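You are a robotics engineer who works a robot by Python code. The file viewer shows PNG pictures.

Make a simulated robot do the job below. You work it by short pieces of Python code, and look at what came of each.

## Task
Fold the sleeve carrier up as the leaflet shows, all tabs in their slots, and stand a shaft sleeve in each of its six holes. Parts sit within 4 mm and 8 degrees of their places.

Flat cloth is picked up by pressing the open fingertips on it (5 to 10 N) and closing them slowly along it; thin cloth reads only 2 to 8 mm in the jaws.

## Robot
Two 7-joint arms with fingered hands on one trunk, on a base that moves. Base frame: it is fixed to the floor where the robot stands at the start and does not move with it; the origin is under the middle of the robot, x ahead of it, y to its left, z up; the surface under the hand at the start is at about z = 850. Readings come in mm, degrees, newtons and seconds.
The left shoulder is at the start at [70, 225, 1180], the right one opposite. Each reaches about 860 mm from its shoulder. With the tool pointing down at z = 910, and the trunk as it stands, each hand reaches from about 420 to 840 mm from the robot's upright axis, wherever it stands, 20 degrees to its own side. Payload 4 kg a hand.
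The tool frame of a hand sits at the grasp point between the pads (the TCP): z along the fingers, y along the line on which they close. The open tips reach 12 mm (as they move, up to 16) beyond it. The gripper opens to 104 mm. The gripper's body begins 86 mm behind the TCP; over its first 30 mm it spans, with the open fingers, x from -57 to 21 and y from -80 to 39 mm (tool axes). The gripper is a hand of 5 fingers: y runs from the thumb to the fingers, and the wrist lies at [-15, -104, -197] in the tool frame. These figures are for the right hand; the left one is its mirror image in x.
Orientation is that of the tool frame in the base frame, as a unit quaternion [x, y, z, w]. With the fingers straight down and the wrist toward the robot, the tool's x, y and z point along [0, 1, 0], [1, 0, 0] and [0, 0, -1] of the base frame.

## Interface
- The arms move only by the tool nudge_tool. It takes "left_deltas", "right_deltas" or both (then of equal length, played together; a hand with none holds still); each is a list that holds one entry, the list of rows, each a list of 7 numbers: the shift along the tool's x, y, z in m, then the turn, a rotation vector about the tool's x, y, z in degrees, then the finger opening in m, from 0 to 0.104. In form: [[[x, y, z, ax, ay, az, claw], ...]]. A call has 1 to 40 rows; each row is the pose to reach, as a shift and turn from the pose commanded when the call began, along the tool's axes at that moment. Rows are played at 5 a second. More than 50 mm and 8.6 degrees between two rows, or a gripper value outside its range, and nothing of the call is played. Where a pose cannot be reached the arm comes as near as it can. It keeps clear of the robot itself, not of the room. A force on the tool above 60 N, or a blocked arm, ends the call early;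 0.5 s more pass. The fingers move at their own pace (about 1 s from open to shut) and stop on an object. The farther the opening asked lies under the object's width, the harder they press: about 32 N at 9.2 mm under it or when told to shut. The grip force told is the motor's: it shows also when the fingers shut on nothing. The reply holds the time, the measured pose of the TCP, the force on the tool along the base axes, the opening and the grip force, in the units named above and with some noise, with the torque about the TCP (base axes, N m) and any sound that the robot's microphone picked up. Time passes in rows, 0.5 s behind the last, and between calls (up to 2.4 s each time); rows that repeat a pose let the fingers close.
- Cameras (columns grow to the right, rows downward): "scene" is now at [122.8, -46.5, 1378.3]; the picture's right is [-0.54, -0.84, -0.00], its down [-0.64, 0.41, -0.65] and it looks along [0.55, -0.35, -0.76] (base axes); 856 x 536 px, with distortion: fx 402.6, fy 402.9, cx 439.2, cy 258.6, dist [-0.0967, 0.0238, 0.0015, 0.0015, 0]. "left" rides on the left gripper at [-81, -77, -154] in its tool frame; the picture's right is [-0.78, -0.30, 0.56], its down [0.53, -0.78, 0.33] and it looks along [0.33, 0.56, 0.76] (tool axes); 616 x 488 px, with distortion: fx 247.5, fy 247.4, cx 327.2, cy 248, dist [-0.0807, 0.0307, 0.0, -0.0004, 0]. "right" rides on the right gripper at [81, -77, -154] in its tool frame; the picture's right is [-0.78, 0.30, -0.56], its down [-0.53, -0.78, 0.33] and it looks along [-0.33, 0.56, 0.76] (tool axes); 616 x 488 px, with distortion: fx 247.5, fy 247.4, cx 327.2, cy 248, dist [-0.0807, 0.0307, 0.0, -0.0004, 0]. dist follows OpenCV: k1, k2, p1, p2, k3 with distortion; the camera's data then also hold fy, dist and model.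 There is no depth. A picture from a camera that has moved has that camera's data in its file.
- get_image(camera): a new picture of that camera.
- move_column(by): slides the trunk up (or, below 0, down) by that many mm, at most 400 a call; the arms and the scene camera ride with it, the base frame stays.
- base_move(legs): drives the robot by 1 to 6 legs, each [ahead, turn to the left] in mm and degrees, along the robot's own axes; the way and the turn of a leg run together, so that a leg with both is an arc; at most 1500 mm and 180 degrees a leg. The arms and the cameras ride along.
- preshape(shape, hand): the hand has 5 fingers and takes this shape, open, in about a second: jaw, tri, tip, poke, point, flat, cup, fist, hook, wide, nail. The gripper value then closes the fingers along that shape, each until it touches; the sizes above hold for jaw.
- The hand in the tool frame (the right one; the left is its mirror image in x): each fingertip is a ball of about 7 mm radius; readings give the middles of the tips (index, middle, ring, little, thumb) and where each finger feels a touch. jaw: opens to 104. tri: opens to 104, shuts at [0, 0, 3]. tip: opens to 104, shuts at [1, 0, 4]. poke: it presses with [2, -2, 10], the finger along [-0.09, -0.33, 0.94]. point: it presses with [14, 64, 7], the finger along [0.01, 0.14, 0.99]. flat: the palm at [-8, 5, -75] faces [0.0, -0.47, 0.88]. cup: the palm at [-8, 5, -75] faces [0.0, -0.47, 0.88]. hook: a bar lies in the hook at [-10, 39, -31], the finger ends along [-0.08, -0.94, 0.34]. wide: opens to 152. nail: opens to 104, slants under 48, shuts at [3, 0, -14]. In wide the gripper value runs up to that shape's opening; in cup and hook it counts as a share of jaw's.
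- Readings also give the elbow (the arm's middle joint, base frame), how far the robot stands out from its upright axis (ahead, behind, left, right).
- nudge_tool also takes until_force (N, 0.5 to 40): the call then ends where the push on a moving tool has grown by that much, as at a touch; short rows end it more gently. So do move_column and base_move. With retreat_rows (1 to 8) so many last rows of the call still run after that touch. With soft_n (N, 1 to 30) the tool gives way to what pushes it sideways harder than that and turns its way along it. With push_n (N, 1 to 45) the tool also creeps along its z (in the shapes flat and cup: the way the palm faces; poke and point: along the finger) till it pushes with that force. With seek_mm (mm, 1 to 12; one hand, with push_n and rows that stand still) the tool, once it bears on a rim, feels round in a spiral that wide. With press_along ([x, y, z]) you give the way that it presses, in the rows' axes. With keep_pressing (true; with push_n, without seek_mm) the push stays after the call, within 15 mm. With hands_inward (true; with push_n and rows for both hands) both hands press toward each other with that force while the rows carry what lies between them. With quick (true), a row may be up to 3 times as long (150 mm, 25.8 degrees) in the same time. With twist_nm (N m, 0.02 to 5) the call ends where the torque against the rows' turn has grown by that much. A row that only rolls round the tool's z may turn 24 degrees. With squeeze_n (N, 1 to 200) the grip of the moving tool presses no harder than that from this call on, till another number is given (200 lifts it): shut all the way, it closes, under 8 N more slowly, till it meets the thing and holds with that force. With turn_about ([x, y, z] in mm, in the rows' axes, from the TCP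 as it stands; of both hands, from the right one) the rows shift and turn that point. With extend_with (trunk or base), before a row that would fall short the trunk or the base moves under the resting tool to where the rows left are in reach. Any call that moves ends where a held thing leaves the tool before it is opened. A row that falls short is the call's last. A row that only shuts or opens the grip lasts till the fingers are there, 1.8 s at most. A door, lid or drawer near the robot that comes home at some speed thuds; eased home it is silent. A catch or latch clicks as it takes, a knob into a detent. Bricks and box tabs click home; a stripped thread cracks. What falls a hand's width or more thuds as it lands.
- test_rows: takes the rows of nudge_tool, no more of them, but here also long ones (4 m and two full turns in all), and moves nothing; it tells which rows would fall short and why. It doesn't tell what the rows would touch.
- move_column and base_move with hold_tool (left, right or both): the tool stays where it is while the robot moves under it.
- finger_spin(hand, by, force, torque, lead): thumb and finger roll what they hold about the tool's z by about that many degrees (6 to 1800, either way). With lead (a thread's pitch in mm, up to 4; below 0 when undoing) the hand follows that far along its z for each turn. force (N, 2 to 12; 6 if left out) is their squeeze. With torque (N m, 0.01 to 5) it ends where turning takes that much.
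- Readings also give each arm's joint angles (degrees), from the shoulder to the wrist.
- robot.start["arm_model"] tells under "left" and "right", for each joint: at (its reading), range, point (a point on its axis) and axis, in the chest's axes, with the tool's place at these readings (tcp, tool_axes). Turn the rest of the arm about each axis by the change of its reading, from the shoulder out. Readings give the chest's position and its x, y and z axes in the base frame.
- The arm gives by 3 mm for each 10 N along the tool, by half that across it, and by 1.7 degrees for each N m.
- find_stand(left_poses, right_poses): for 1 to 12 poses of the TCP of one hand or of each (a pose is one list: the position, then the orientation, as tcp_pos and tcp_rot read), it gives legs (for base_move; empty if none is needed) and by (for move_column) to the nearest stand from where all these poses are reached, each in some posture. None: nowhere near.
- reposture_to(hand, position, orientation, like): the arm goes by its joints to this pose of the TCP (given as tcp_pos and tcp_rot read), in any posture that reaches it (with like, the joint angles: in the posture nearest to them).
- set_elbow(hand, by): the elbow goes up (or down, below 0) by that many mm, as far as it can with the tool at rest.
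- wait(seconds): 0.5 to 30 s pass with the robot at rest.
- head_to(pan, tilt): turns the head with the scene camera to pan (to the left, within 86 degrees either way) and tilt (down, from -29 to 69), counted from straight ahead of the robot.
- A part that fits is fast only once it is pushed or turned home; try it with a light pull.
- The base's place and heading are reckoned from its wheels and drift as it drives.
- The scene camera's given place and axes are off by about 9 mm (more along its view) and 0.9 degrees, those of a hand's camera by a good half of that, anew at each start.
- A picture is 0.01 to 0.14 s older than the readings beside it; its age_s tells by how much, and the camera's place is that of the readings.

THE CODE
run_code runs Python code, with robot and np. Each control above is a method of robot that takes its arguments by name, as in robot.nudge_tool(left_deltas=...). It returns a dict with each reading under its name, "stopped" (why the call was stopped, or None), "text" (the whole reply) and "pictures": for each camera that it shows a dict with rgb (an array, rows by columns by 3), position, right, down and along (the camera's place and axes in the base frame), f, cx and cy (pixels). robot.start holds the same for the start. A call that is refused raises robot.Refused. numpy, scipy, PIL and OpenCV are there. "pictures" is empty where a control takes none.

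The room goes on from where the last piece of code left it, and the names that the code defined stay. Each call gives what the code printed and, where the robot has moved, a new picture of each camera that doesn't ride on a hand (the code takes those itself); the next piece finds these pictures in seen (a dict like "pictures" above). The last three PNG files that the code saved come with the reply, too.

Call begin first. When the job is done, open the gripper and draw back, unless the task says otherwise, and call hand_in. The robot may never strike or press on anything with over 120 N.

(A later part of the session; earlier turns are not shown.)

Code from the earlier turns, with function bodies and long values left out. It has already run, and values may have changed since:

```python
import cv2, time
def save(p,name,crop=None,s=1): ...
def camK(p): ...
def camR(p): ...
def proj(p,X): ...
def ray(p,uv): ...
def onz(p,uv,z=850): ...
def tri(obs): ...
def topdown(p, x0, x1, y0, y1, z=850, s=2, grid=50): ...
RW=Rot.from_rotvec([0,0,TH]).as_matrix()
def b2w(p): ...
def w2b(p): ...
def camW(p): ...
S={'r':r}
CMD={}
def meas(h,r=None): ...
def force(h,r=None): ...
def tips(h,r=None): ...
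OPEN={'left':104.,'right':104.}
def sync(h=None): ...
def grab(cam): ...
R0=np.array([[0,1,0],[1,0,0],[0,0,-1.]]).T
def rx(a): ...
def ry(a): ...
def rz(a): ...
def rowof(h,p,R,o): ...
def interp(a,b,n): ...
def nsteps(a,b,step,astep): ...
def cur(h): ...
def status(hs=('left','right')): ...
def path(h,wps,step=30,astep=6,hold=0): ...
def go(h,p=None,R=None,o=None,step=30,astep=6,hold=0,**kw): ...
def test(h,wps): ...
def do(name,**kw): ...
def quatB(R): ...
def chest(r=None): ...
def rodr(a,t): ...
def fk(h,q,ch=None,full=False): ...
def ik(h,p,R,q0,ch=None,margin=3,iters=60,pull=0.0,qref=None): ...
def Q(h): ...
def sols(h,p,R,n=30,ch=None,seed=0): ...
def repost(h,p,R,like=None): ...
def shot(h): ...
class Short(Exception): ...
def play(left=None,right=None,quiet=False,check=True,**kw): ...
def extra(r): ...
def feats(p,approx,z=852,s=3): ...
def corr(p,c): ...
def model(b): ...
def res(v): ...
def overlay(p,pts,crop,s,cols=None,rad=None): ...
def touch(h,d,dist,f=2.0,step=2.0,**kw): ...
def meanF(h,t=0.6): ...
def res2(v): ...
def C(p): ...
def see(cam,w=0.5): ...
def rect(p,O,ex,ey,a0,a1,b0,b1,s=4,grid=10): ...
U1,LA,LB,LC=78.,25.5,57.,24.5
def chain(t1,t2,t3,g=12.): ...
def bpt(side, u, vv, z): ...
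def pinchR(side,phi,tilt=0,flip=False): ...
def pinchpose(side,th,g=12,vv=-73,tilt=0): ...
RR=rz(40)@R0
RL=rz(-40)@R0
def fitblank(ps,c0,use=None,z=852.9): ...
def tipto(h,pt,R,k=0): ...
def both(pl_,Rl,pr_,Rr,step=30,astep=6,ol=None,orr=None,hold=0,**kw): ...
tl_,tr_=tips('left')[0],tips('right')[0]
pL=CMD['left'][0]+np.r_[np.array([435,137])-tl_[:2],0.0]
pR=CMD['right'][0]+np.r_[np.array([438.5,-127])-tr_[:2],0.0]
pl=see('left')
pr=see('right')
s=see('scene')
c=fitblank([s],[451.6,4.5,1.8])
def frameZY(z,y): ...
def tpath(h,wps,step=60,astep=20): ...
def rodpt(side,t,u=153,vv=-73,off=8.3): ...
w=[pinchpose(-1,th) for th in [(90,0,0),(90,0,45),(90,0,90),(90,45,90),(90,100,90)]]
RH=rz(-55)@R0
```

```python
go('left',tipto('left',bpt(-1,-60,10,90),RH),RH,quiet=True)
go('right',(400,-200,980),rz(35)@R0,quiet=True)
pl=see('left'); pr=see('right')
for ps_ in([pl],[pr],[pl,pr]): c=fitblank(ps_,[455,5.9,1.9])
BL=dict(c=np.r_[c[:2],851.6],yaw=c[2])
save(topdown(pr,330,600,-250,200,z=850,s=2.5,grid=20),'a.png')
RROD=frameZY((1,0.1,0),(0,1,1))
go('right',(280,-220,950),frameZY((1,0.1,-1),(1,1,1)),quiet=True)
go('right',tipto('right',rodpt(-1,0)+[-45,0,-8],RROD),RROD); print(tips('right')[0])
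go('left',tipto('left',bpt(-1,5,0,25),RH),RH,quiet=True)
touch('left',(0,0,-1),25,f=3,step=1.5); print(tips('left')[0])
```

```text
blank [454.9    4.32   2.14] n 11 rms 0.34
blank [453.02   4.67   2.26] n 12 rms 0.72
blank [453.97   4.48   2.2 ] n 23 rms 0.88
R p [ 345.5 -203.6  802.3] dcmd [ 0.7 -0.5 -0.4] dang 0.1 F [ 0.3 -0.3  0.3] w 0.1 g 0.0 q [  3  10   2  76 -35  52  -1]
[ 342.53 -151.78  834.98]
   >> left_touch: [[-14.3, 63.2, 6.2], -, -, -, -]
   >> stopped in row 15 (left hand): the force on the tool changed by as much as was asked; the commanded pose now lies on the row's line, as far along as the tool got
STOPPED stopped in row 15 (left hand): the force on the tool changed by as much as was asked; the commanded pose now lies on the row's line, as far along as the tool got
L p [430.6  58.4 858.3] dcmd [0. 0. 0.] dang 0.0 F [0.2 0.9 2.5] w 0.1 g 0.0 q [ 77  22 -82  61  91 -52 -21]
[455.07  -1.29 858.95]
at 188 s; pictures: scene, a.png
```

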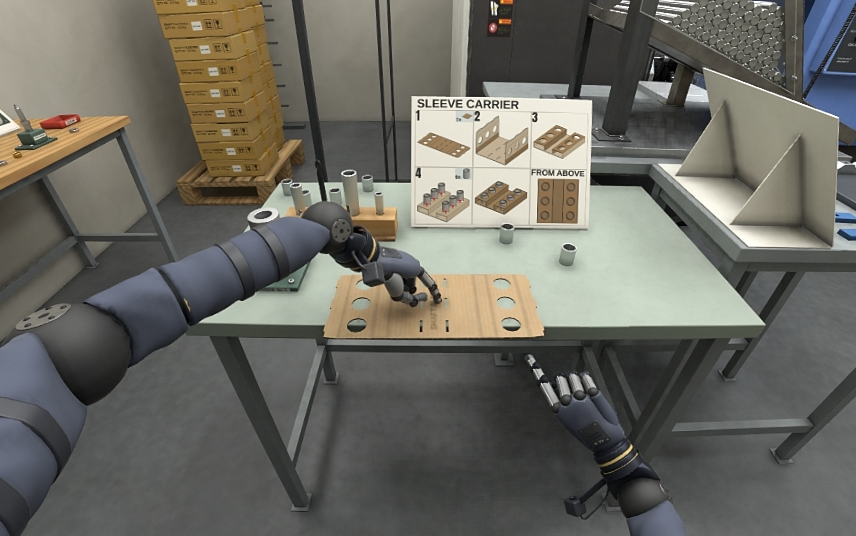

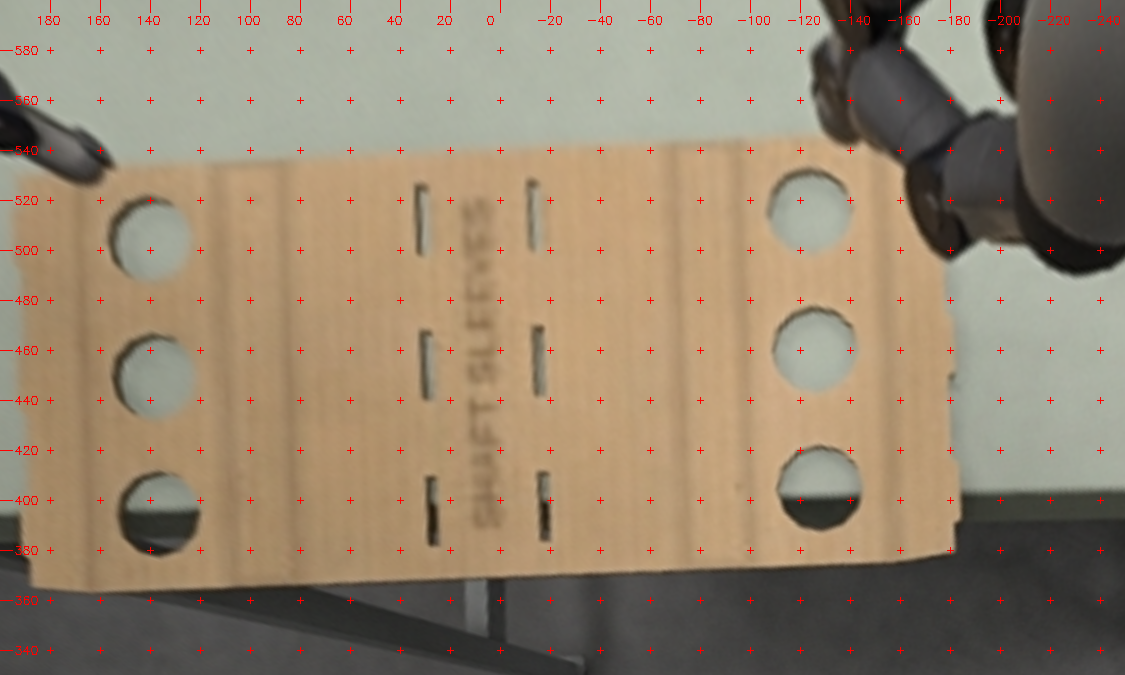

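```python
def hold(h,f=12):
    p,R=CMD[h]
    r=play(**{h:[(p,R,OPEN[h])]*5},push_n=f,keep_pressing=True,press_along=[float(x) for x in np.array([0,0,-1.])@R]); print(tips(h)[0]); return r
hold('left',12)
go('right',tipto('right',rodpt(-1,0)+[0,0,-6],RROD),RROD,step=10,until_force=5); print(tips('right')[0])
F0=meanF('right',2); print('F0',F0)
TIP0=np.array(S['r']['right_fingertips'][0])
for t in (5,15,30):
    go('right',rodpt(-1,t)-RROD@TIP0,RROD,step=4,until_force=8,quiet=True)
    F=meanF('right',1.5); print(t,F-F0,tips('right')[0],rodpt(-1,t),S['r']['right_fingertips'][0],np.array(S['r']['left_mean force'])@RW)
pl=see('left'); s=see('scene'); save(pl,'a.png',s=2); save(s,'b.png',(300,220,600,400),4)
```

```text
>> left_still pressing with: 12
   >> left_touch: [[-14.7, 66.0, 4.9], -, -, -, -]
L p [431.1  59.5 855.6] dcmd [0. 0. 0.] dang 0.0 F [-1.4  2.6 11.3] w 0.1 g 0.0 q [ 76  22 -81  61  91 -51 -23]
[456.13  -1.39 857.42]
   >> left_still pressing with: 12
   >> left_touch: [[-15.3, 66.9, 5.1], -, -, -, -]
R p [ 390.6 -204.2  804.3] dcmd [ 0.7 -1.1 -0.4] dang 0.4 F [ 0.4  0.7 -0.2] w 0.1 g 0.0 q [ 11  12  -2  66 -31  52  -4]
[ 387.53 -152.36  836.88]
   >> left_still pressing with: 12
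   >> left_touch: [[-16.0, 66.0, 5.0], -, -, -, -]
F0 [-0.01  0.07  0.11]
   >> left_still pressing with: 12
   >> left_touch: [[-14.6, 65.6, 4.7], -, -, -, -]
   >> right_touch: [[10.2, 69.0, -2.6], -, -, -, -]
5 [-0.14  0.06 -0.86] [ 387.37 -151.55  849.07] [ 386.91 -151.65  849.87] [12.9, 61.1, 0.0] [-0.27  1.48 12.39]
   >> left_still pressing with: 12
   >> left_touch: [[-14.5, 65.6, 5.2], -, -, -, -]
   >> right_touch: [[11.2, 70.1, -3.9], -, -, -, -]
15 [ 0.28 -0.2  -1.3 ] [ 387.77 -150.09  864.54] [ 386.88 -150.81  862.99] [13.6, 62.9, 0.4] [-0.05  1.35 12.05]
   >> left_still pressing with: 12
   >> left_touch: [[-15.5, 65.7, 4.8], -, -, -, -]
   >> right_touch: [[10.4, 68.9, -2.7], -, -, -, -]
30 [-0.15 -0.47 -1.98] [ 386.76 -146.32  882.1 ] [ 386.67 -145.32  881.91] [13.7, 61.2, -0.1] [-0.02  1.13 11.94]
   >> left_still pressing with: 12
   >> left_touch: [[-15.6, 67.0, 4.0], -, -, -, -]
   >> right_touch: [[10.3, 69.6, -3.1], -, -, -, -]
   >> left_still pressing with: 12
   >> left_touch: [[-16.2, 66.9, 5.4], -, -, -, -]
   >> right_touch: [[10.2, 70.0, -2.9], -, -, -, -]
at 204 s; pictures: scene, a.png, b.png
```

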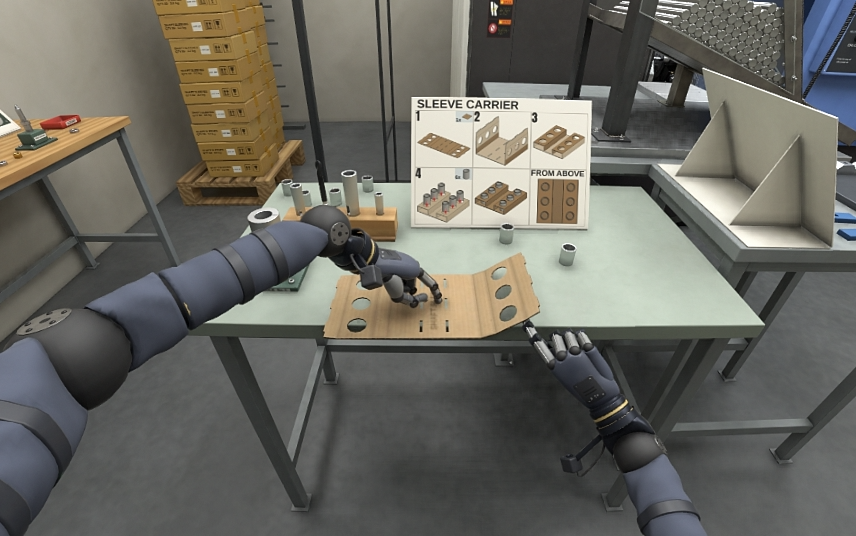

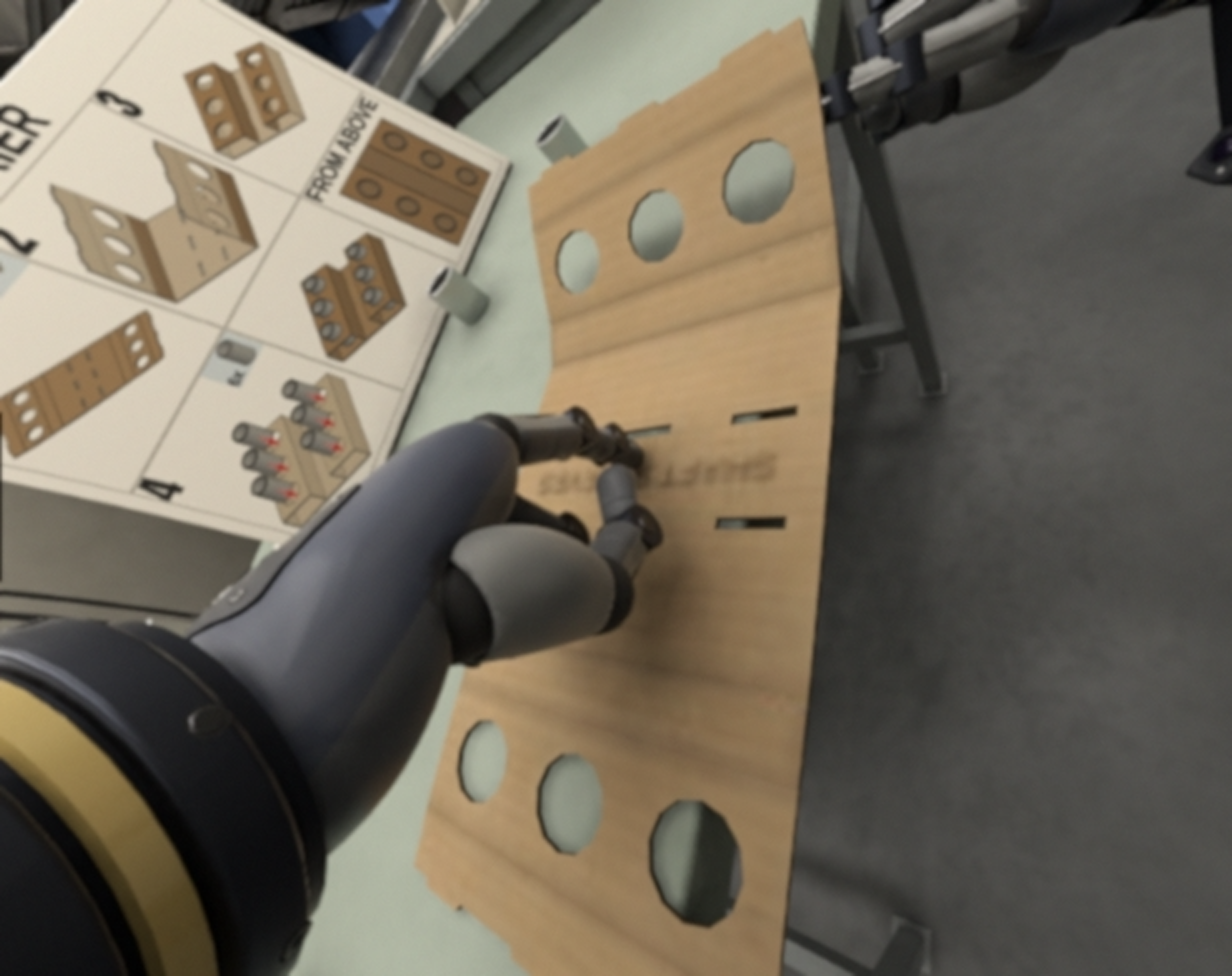

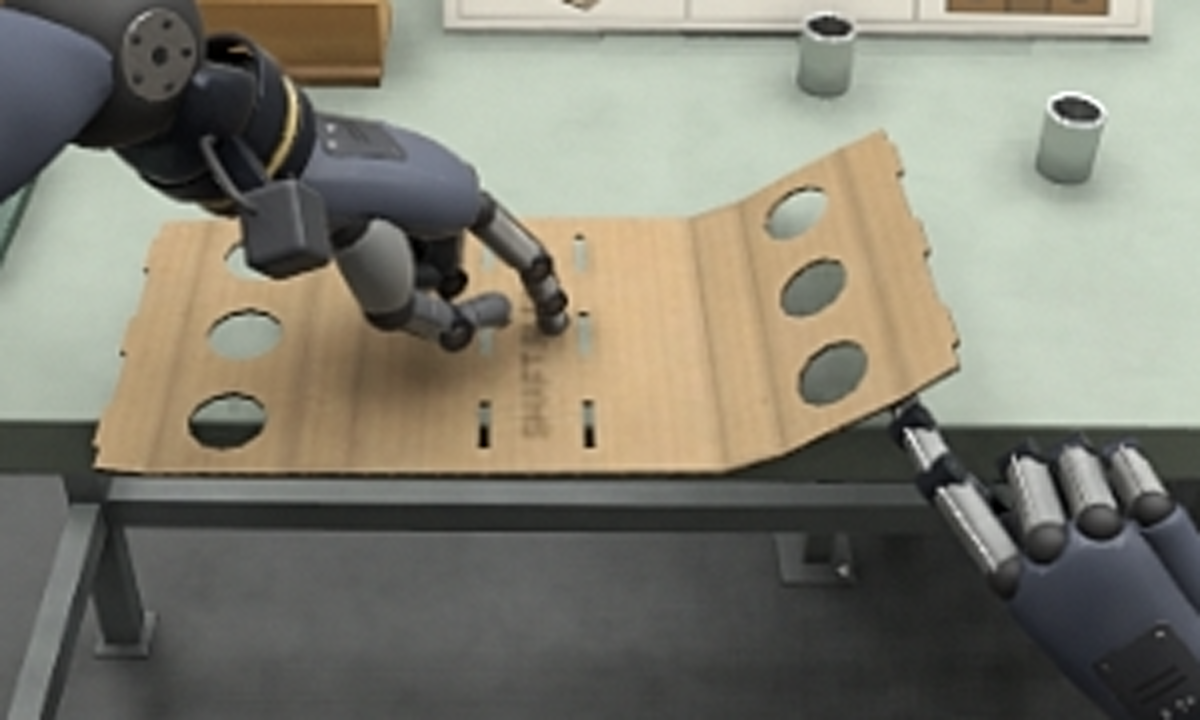

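```python
def extra(r):
    known=('time','left_tcp','right_tcp','left_contact','right_contact','left_ft','right_ft','left_grip','right_grip','left_shape','right_shape','left_fingertips','right_fingertips','left_joint','right_joint','left_elbow','right_elbow','trunk travel','robot x','stands out','chest ','head pan','left joints allow','right joints allow','left_mean','right_mean','left_touch','right_touch','left_still','right_still')
    for l in r['text'].split('\n'):
        if l.strip() and not l.startswith(known): print('   >>',l)
def profile(p,vv=-85,a0=-200,a1=200,b0=-20,b1=120,s=3,th=None):
    Rb=rz(BL['yaw']); im=rect(p,bpt(1,0,vv,0),-Rb[:,1],(0,0,1),a0,a1,b0,b1,s=s)
    for side,t in (th or {}).items():
        P,_=chain(*t)
        for u,z in P[:4]: cv2.circle(im,(int((-side*u-a0)*s),int((b1-z)*s)),4,(0,0,255),1)
    return im
last=30
for t in (45,60,75,90):
    play(right=[(rodpt(-1,a)-RROD@TIP0,RROD,0) for a in np.linspace(last,t,6)[1:]],until_force=8,quiet=True); last=t
    F=meanF('right',1.5); print(t,F-F0,tips('right')[0],rodpt(-1,t),np.array(S['r']['left_mean force'])@RW,S['r'].get('right_touch'))
pl=see('left'); s=see('scene'); save(np.vstack([profile(s),profile(pl)]),'a.png'); save(pl,'b.png',s=2)
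```

```text
45 [ 0.41 -1.18 -1.97] [ 385.18 -135.12  900.7 ] [ 386.27 -135.13  898.76] [-0.28  1.45 11.69] [[14.1, 70.3, -0.1], None, None, None, None]
60 [-0.03 -1.35 -0.58] [ 383.52 -119.82  914.69] [ 385.73 -120.92  912.4 ] [ 0.46  0.97 11.87] [[18.8, 68.8, -3.1], None, None, None, None]
75 [-0.03 -1.71 -0.86] [ 383.82 -103.98  922.86] [ 385.07 -103.68  921.9 ] [-0.23  1.11 11.98] [[18.8, 69.0, 4.9], None, None, None, None]
90 [ 0.05 -1.31  0.17] [383.39 -83.12 927.38] [384.33 -84.56 926.6 ] [ 0.33  1.33 12.09] [[19.3, 67.2, 5.0], None, None, None, None]
at 217 s; pictures: scene, a.png, b.png
```

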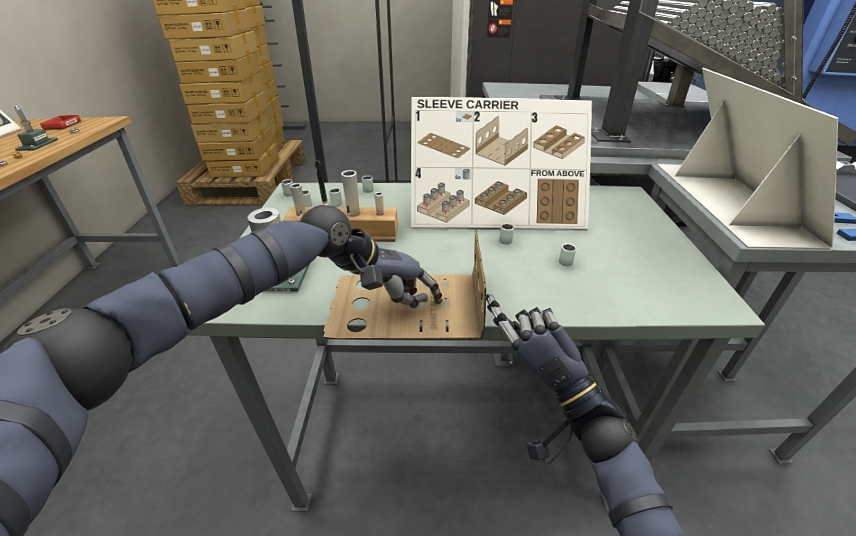

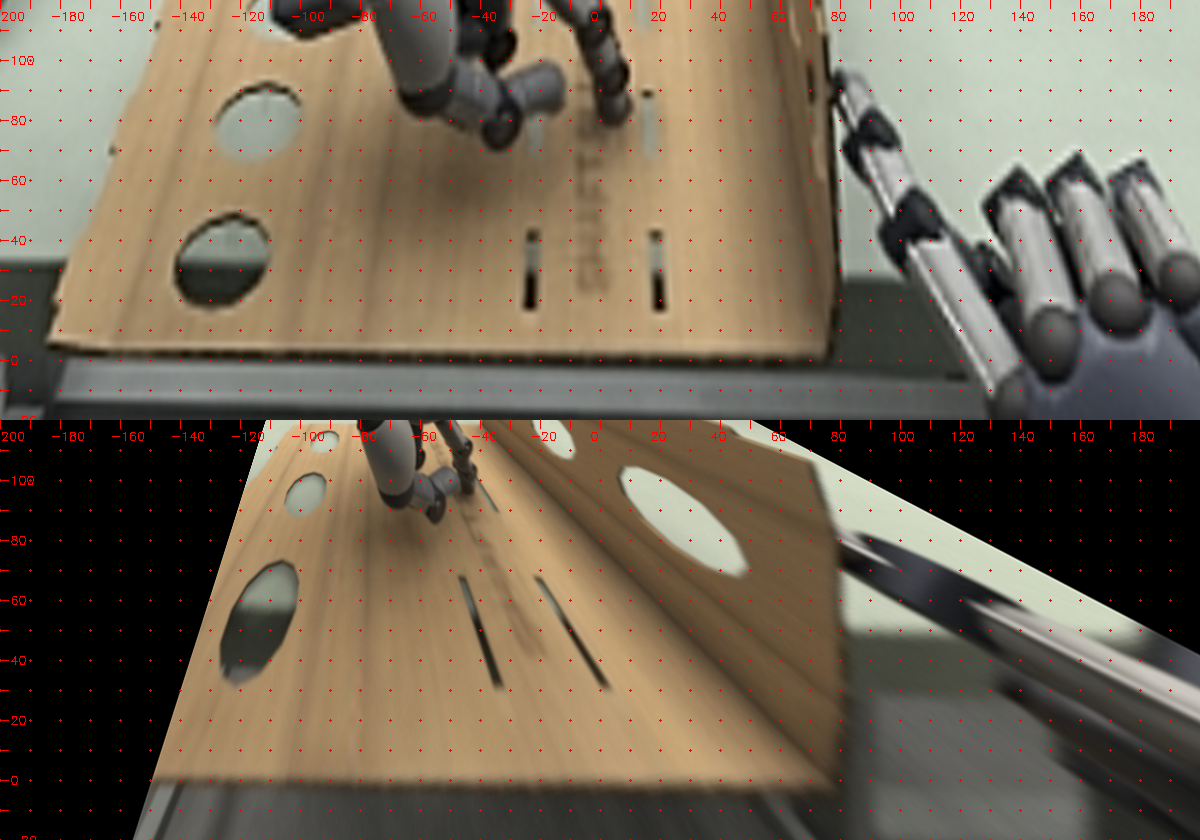

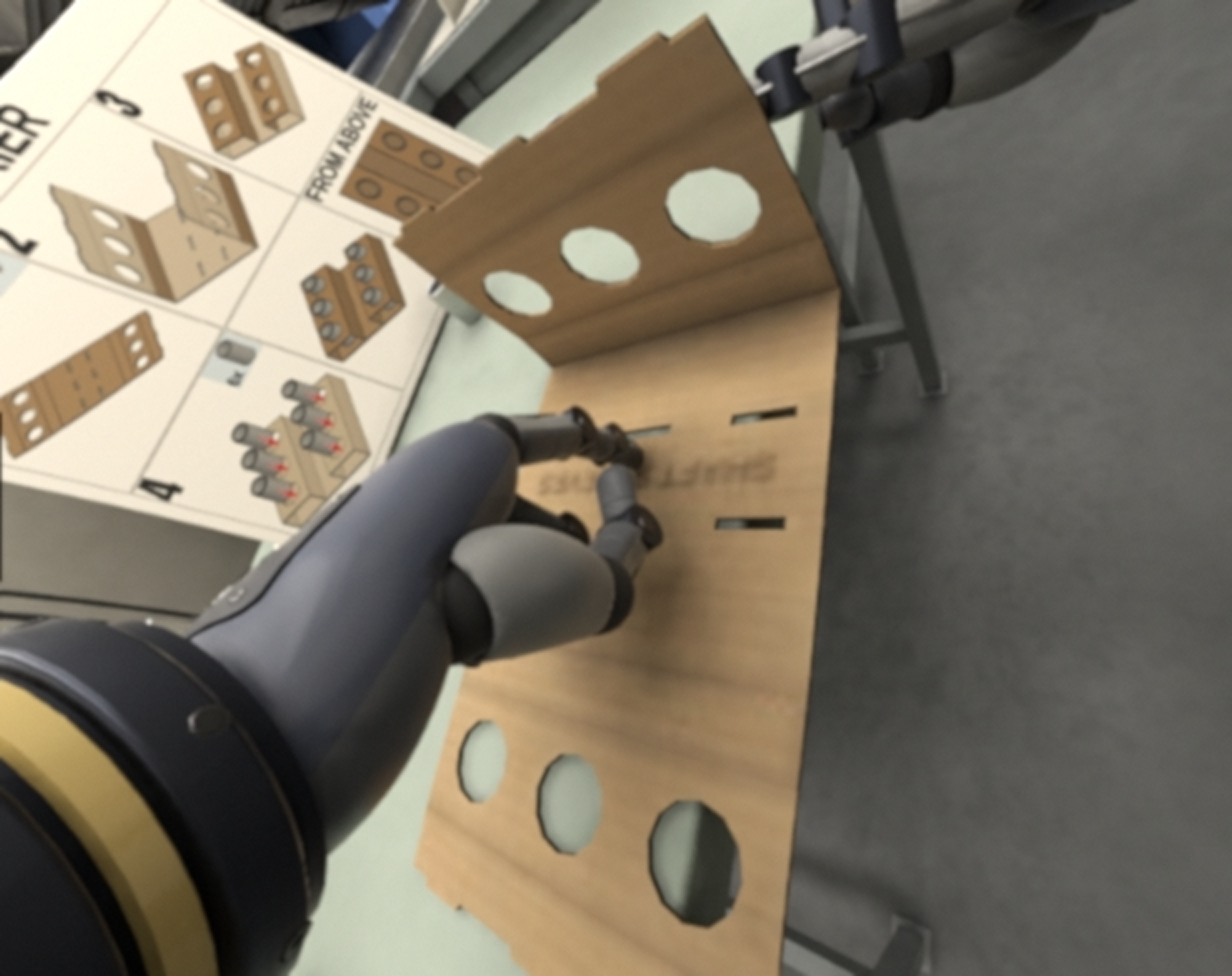

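```python
from scipy.optimize import minimize
def wingpt(side,th,panel,d,vv,off=0):
    # panel 0 outer wall,1 deck,2 inner wall; d from its crease; off toward the inside
    P,_=chain(*th); a=np.radians(np.sum(th[:panel+1])); d=np.asarray(d,float)
    u=P[panel,0]+d*np.cos(a)-off*np.sin(a); z=P[panel,1]+d*np.sin(a)+off*np.cos(a)
    L=np.stack(np.broadcast_arrays(np.asarray(vv,float),side*u,z),-1)
    return BL['c']+L@rz(BL['yaw']).T
def dens(P,n=4):
    P=np.asarray(P,float); Q_=np.roll(P,-1,0); return np.concatenate([P[i]+(Q_[i]-P[i])*np.arange(n)[:,None]/n for i in range(len(P))])
_ca=np.radians(np.arange(12)*30.)
def polys(TH,off=0):
    out=[]
    base=dens([(-85,-U1),(85,-U1),(85,U1),(-85,U1)]); f=lambda a:BL['c']+np.c_[a,np.full(len(a),off)]@rz(BL['yaw']).T
    out.append((f(base),[f(np.array([(x-14,y-2.4),(x+14,y-2.4),(x+14,y+2.4),(x-14,y+2.4)])) for x in(-58.2,0,58.2) for y in(-22.3,22.3)]))
    for side,th in TH.items():
        g=lambda k,a:wingpt(side,th,k,a[:,0],a[:,1],off)
        out.append((g(0,dens([(0,-85),(LA,-85),(LA,85),(0,85)])),[]))
        out.append((g(1,dens([(0,-85),(LB,-85),(LB,85),(0,85)])),[g(1,np.c_[LB/2+17*np.cos(_ca),x+17*np.sin(_ca)]) for x in(-55,0,55)]))
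        tp=[(0,-85),(LC,-82.3)]
        for x in(-58.2,0,58.2): tp+=[(LC,x-13.3),(LC+3,x-11.3),(LC+3,x+11.3),(LC,x+13.3)]
        tp+=[(LC,82.3),(0,85)]
        out.append((g(2,np.array(tp)),[]))
    return out
def draw(p,TH,s=2,crop=None,col=(0,0,255)):
    h,w=p['rgb'].shape[:2]; crop=crop or (0,0,w,h)
    a=cv2.resize(p['rgb'][crop[1]:crop[3],crop[0]:crop[2]],None,fx=s,fy=s,interpolation=cv2.INTER_CUBIC).copy()
    for o,hs in polys(TH):
        for P in [o]+hs:
            uv=(proj(p,P)-crop[:2]+.5)*s-.5
            if np.abs(uv).max()<1e4: cv2.polylines(a,[np.round(uv*8).astype(np.int32)],True,col,1,cv2.LINE_AA,3)
    return a
def classes(p):
    a=p['rgb'].astype(float)+1; r_,g_,b_=a[...,0],a[...,1],a[...,2]
    k=(r_-g_)/(r_+g_+b_)*3
    card=np.clip((k-0.03)/0.14,0,1)*(a.sum(-1)>90)
    bg=(1-card)*np.where((g_>r_)&(a.sum(-1)>330),1,0.25)
    return card,bg
def rmask(p,TH,roi,ss=3):
    m=np.zeros(((roi[3]-roi[1])*ss,(roi[2]-roi[0])*ss),np.uint8)
    for off in(-1.,1.):
      for o,hs in polys(TH,off):
        pl_=[np.round((np.clip((proj(p,P)-roi[:2]+.5)*ss-.5,-2e4,2e4))*16).astype(np.int32) for P in [o]+hs]
        cv2.fillPoly(m,pl_,255,cv2.LINE_8,4)
    return cv2.resize(m,None,fx=1/ss,fy=1/ss,interpolation=cv2.INTER_AREA)/255.
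def fitwing(ps,side,TH,pose=False,verbose=True,fix=()):
    TH={k:list(v_) for k,v_ in TH.items()}; D=[]
    for p in ps:
        h,w=p['rgb'].shape[:2]; uv=np.concatenate([proj(p,o) for o,_ in polys(TH)])
        roi=(int(max(0,uv[:,0].min()-25)),int(max(0,uv[:,1].min()-25)),int(min(w,uv[:,0].max()+25)),int(min(h,uv[:,1].max()+25)))
        cd,bg=classes(p); D.append((p,roi,(bg-cd)[roi[1]:roi[3],roi[0]:roi[2]]))
    c0=BL['c'].copy(); y0=BL['yaw']; a0=np.cumsum(TH[side])
    def setx(x):
        a=a0+x[:3]*[2,1,2]; TH[side]=list(np.diff(np.r_[0,a]))
        if pose: BL['c']=c0+np.r_[x[3:5]*0.7,0]; BL['yaw']=y0+x[5]*0.3
    def cost(x):
        setx(x); return sum((rmask(p,TH,roi)*w).sum() for p,roi,w in D)
    n=6 if pose else 3; x=np.zeros(n)
    for st in(4,1.5):
        x=minimize(cost,x,method='Nelder-Mead',options=dict(initial_simplex=np.r_[[x],x+st*np.eye(n)],xatol=0.1,fatol=0.5,maxfev=300)).x
    setx(x)
    if verbose: print('wing',side,np.round(TH[side],1),'BL',BL['c'].round(1),round(BL['yaw'],2))
    return TH
TH={-1:[78,18,0],1:[0,0,0]}
t0=time.time(); TH90=fitwing([pl],-1,TH,pose=True); print(time.time()-t0)
im0=draw(pl,TH90,2,(200,0,500,300))
play(right=[(rodpt(-1,a)-RROD@TIP0,RROD,0) for a in np.linspace(90,35,16)[1:]],until_force=8,quiet=True)
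print(meanF('right',1.5),S['r'].get('right_touch'))
pl=see('left'); s=see('scene')
TH=fitwing([pl],-1,{-1:[55,3,0],1:[0,0,0]})
save(np.hstack([im0,draw(pl,TH,2,(200,0,500,300))]),'a.png'); save(profile(s,th=TH),'b.png')
```

```text
wing -1 [86.6  7.6  3.5] BL [452.6   5.  851.6] 1.75
2.2242841720581055
[-0.25  0.14 -0.06] None
wing -1 [ 53.7  14.2 -26.3] BL [452.6   5.  851.6] 1.75
at 223 s; pictures: scene, a.png, b.png
```

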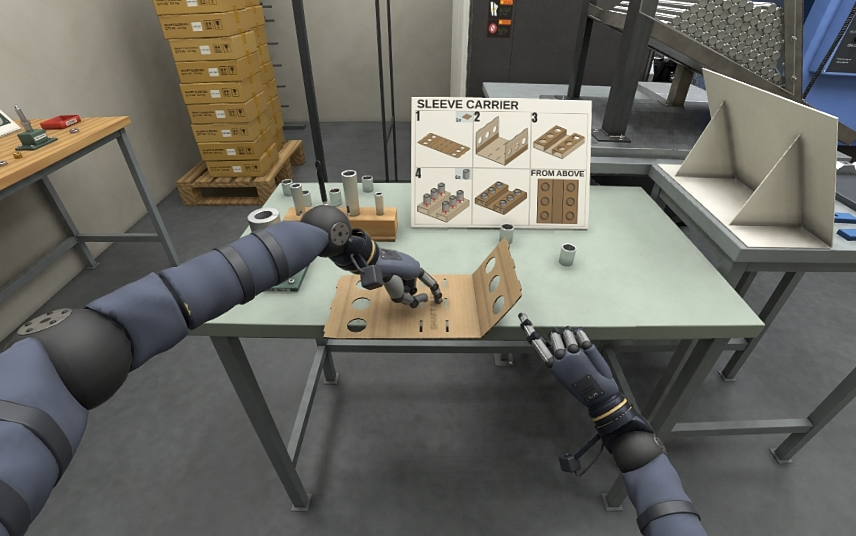

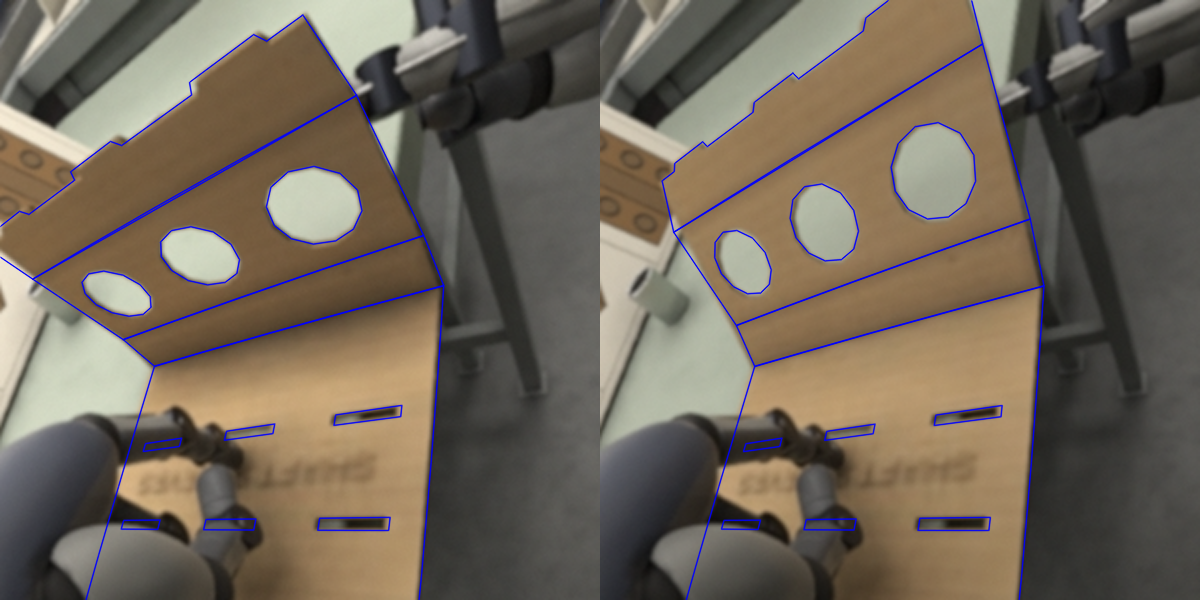

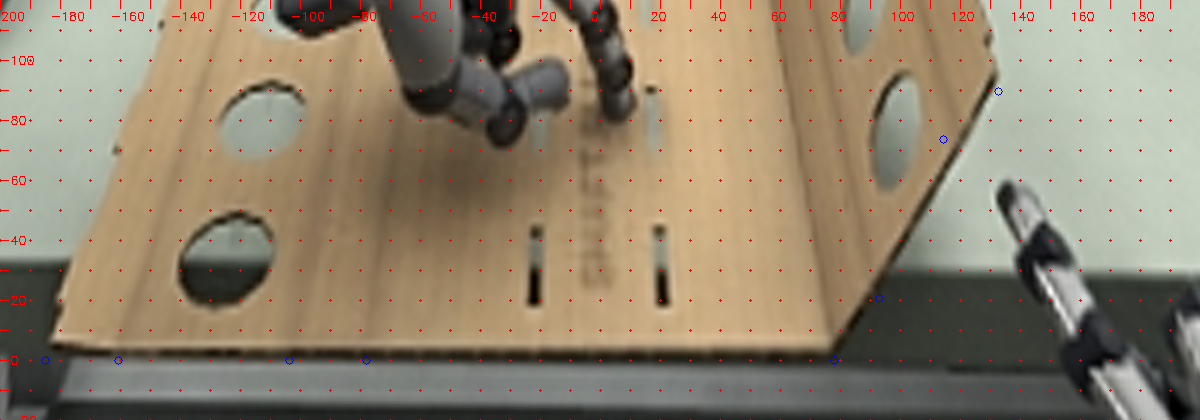

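```python
def arc(h,side,a,b,R,T0,u=153,da=4,**kw):
    n=int(np.ceil(abs(b-a)/da))
    return play(**{h:[(rodpt(side,t,u=u)-R@T0,R,0) for t in np.linspace(a,b,n+1)[1:]]},until_force=8,quiet=True,**kw)
arc('right',-1,35,105,RROD,TIP0); print(meanF('right',1.5))
arc('right',-1,105,120,RROD,TIP0); print(meanF('right',1.5))
pl=see('left'); s=see('scene')
THa=fitwing([pl,s],-1,{-1:[110,15,0],1:[0,0,0]}); im0=profile(s,th=THa)
arc('right',-1,120,65,RROD,TIP0); print(meanF('right',1.5),S['r'].get('right_touch'))
pl=see('left'); s=see('scene')
TH=fitwing([pl,s],-1,{-1:[85,4,0],1:[0,0,0]})
save(np.vstack([im0,profile(s,th=TH)]),'a.png'); save(draw(pl,TH),'b.png')
```

```text
[ 0.14 -1.04  0.  ]
[-0.01 -1.09  0.35]
wing -1 [116.5   4.7   0.9] BL [452.6   5.  851.6] 1.75
[0.14 0.05 0.2 ] None
wing -1 [87.   0.1  4.3] BL [452.6   5.  851.6] 1.75
at 238 s; pictures: scene, a.png, b.png
```

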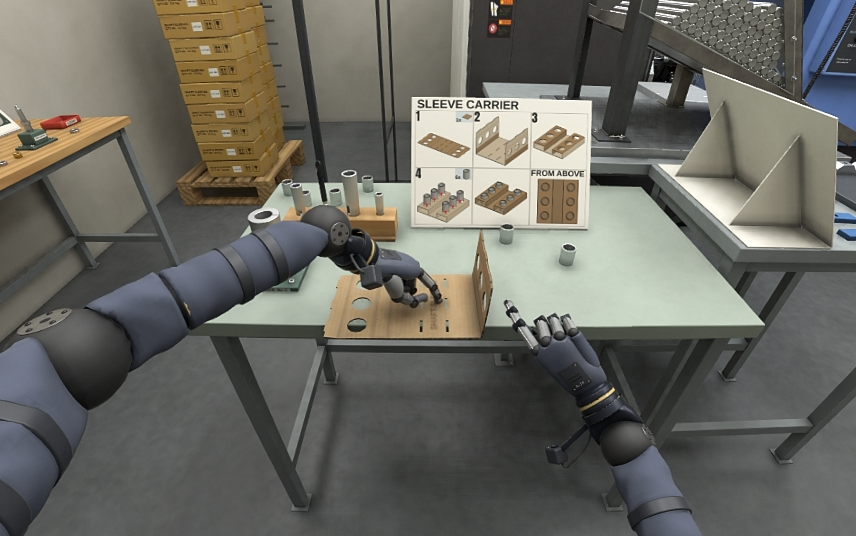

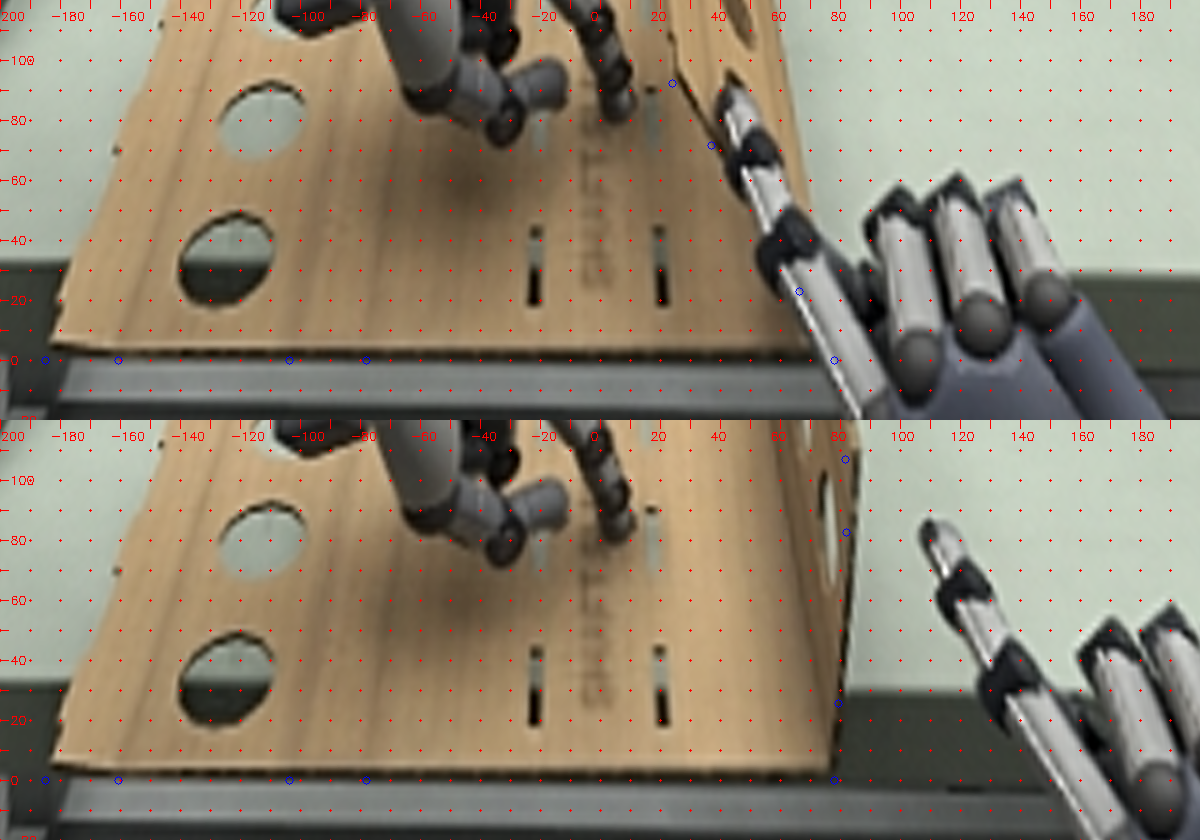

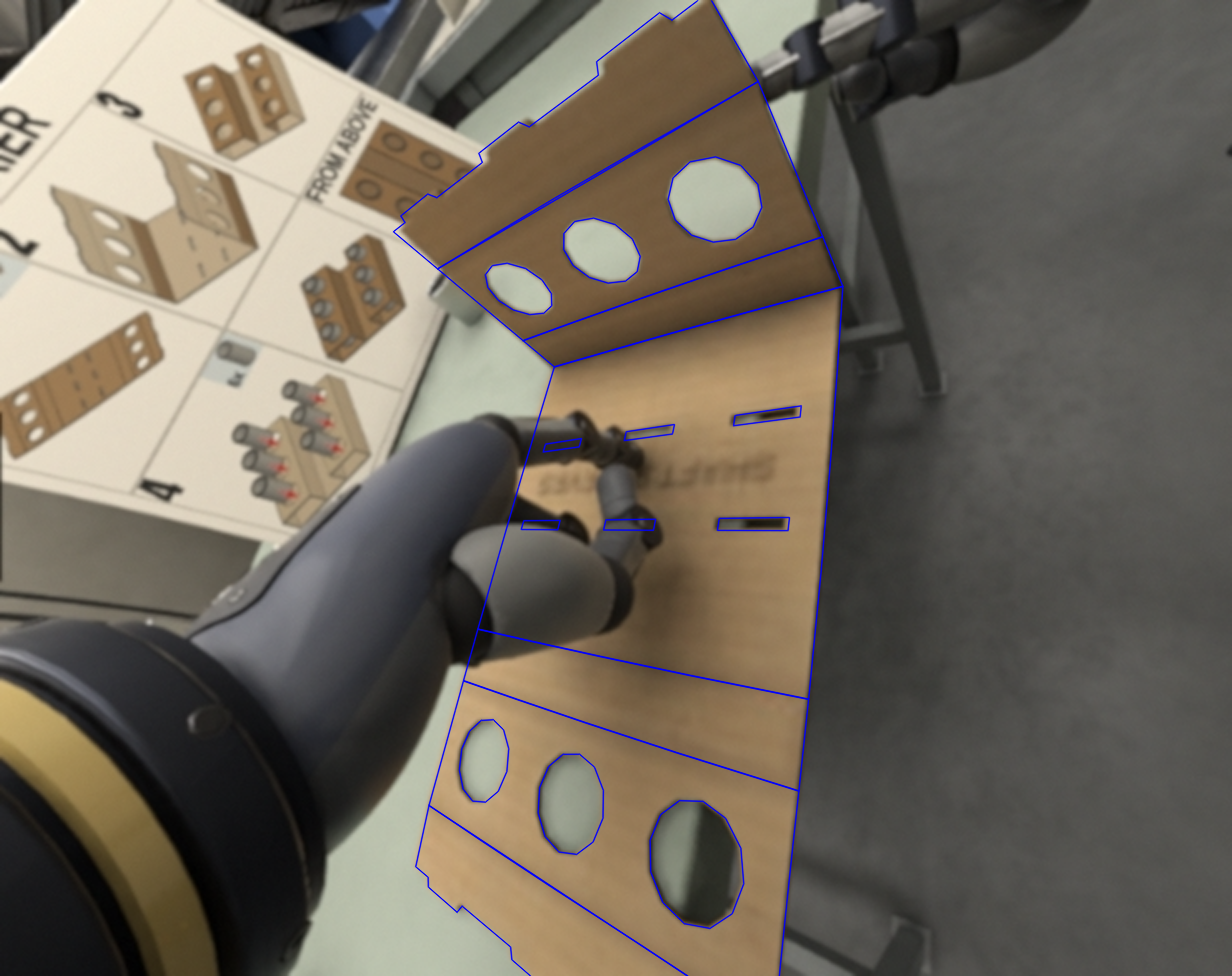

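```python
go('right',CMD['right'][0]+[-70,-30,0],quiet=True)
sync('left'); go('left',CMD['left'][0]+[0,0,25],step=8,quiet=True)
RH=rz(-55)@R0
go('left',CMD['left'][0]+[-20,90,90],RH,quiet=True)
pl=see('left'); c=fitblank([pl],[453,5,2.0],use=[0,1,2,6,7,8,9,10,11])
go('left',(300,240,980),rz(-30)@ry(-20)@R0,quiet=True)
RRODL=frameZY((1,-0.1,0),(0,-1,1))
go('left',(280,240,940),frameZY((1,-0.1,-1),(1,-1,1)),quiet=True)
RHR=rz(8)@R0
go('right',(290,-200,960),frameZY((1,0.1,-1),(1,1,1)),quiet=True)
go('right',(300,-60,1000),RHR)
pr=see('right'); c2=fitblank([pr],[453,5,2.0],use=[0,1,2,6,7,8,9,10,11])
save(draw(pr,TH),'a.png')
```

```text
blank [451.04   9.32   2.15] n 6 rms 0.61
R p [ 301.6  -60.9 1000.4] dcmd [ 1.6 -0.9  0.4] dang 0.1 F [-0.9  1.1 -0.7] w 95.8 g 0.1 q [  64   20  -47  109   38 -107   49]
blank [449.74  10.33   2.22] n 9 rms 0.36
at 251 s; pictures: scene, a.png
```

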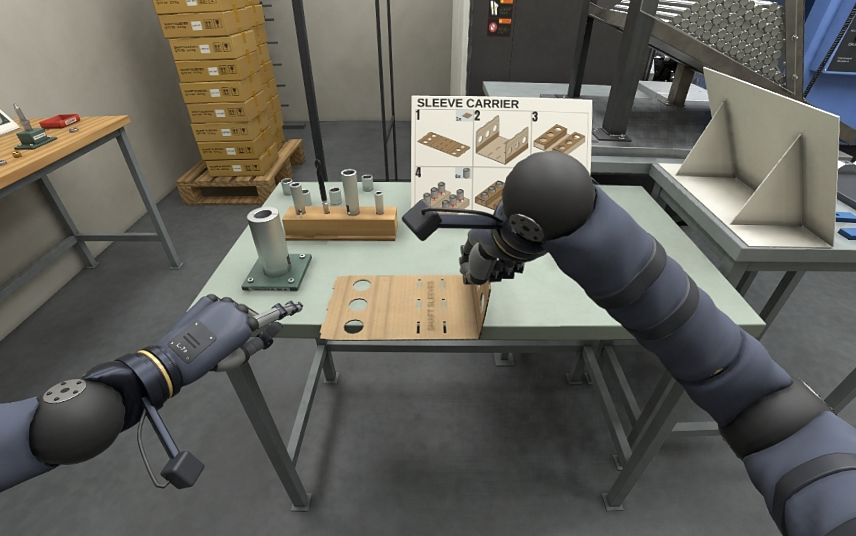

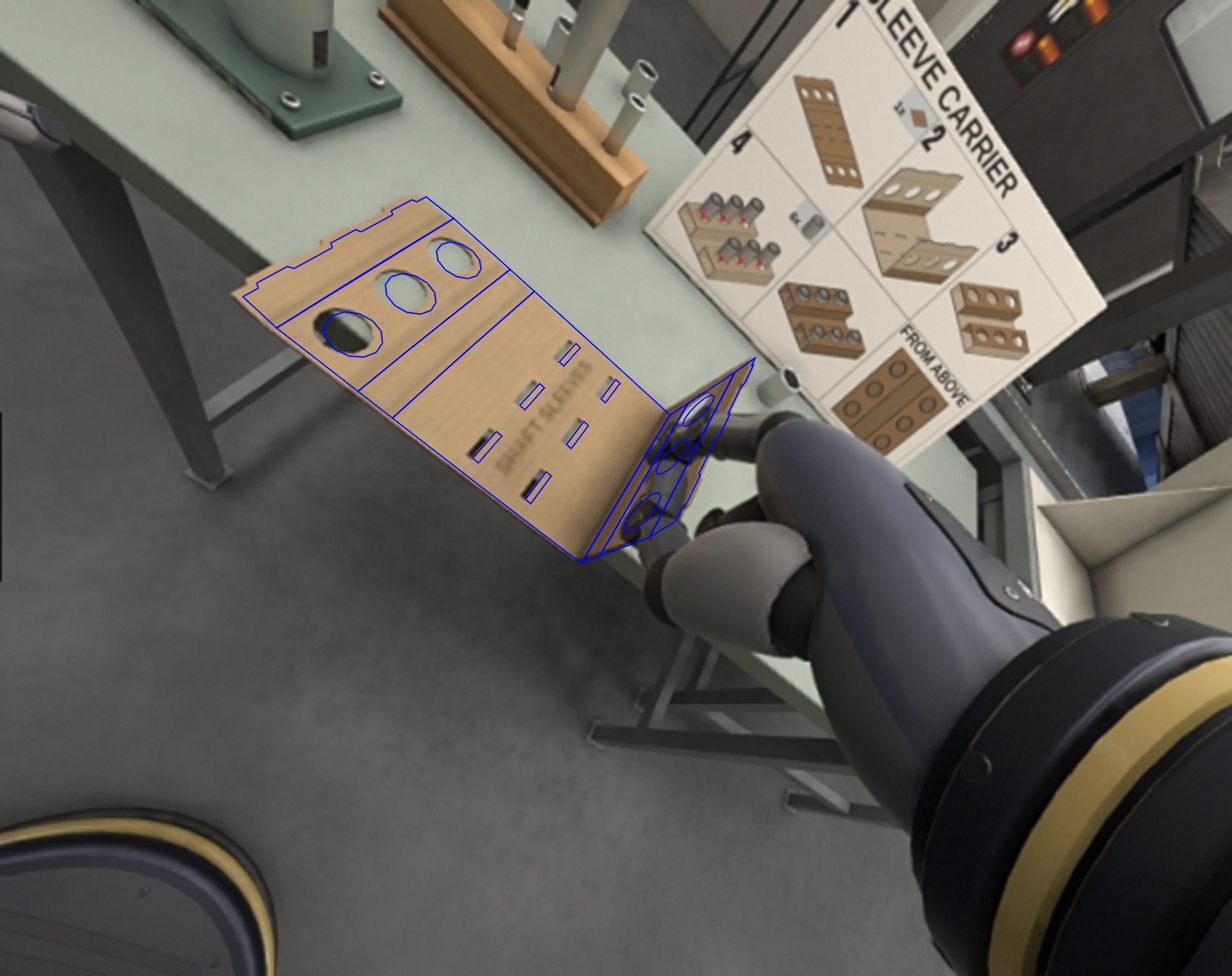

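```python
BL=dict(c=np.r_[450.2,9.9,851.6],yaw=2.2)
print(S['r']['right_fingertips'])
go('right',tipto('right',bpt(1,14,22,135),RHR),RHR,quiet=True)
go('right',tipto('right',bpt(1,14,22,25),RHR),RHR,step=12,until_force=4)
touch('right',(0,0,-1),25,f=3,step=1.5); print(tips('right')[0])
hold('right',12)
TIP0L=np.array(S['r']['left_fingertips'][0]); print(TIP0L)
go('left',rodpt(1,0)-RRODL@TIP0L+[-50,0,-8],RRODL)
TIP0L=np.array(S['r']['left_fingertips'][0]); print(TIP0L)
pr=see('right'); c2=fitblank([pr],[450,10,2.0],use=[0,1,2,6,7,8,9,10,11]); save(draw(pr,TH),'a.png')
```

```text
[[13.3, 63.3, 0.5], [-9.7, -6.5, -56.6], [-25.3, -9.5, -63.1], [-36.7, -9.3, -66.8], [18.2, 31.1, -26.8]]
R p [412.9   1.3 876.8] dcmd [ 2.1 -1.4 -0.3] dang 0.4 F [-0.1  0.1  0.2] w 95.8 g 0.1 q [ 63   9 -59  75  30 -79  44]
   >> stopped in row 16 (right hand): the force on the tool changed by as much as was asked; the commanded pose now lies on the row's line, as far along as the tool got
STOPPED stopped in row 16 (right hand): the force on the tool changed by as much as was asked; the commanded pose now lies on the row's line, as far along as the tool got
R p [412.2   3.  857.9] dcmd [0. 0. 0.] dang 0.0 F [0.2 0.5 2.3] w 95.8 g 0.0 q [ 62  10 -60  75  30 -77  46]
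[472.76  25.68 857.37]
R p [411.6   2.6 856. ] dcmd [0. 0. 0.] dang 0.0 F [-3.  -2.4 11.5] w 0.0 g 0.0 q [ 61  10 -60  75  28 -76  46]
[472.05  25.37 856.69]
[-14.5  63.4   0. ]
L p [322.  216.7 797.5] dcmd [-4.8  2.  -3.1] dang 1.6 F [0.1 0.  0.7] w 0.0 g 0.0 q [  24   47  -67   79 -128  -58  127]
[-14.5  63.4   0. ]
blank [451.73  11.24   2.36] n 5 rms 0.36
at 266 s; pictures: scene, a.png
```

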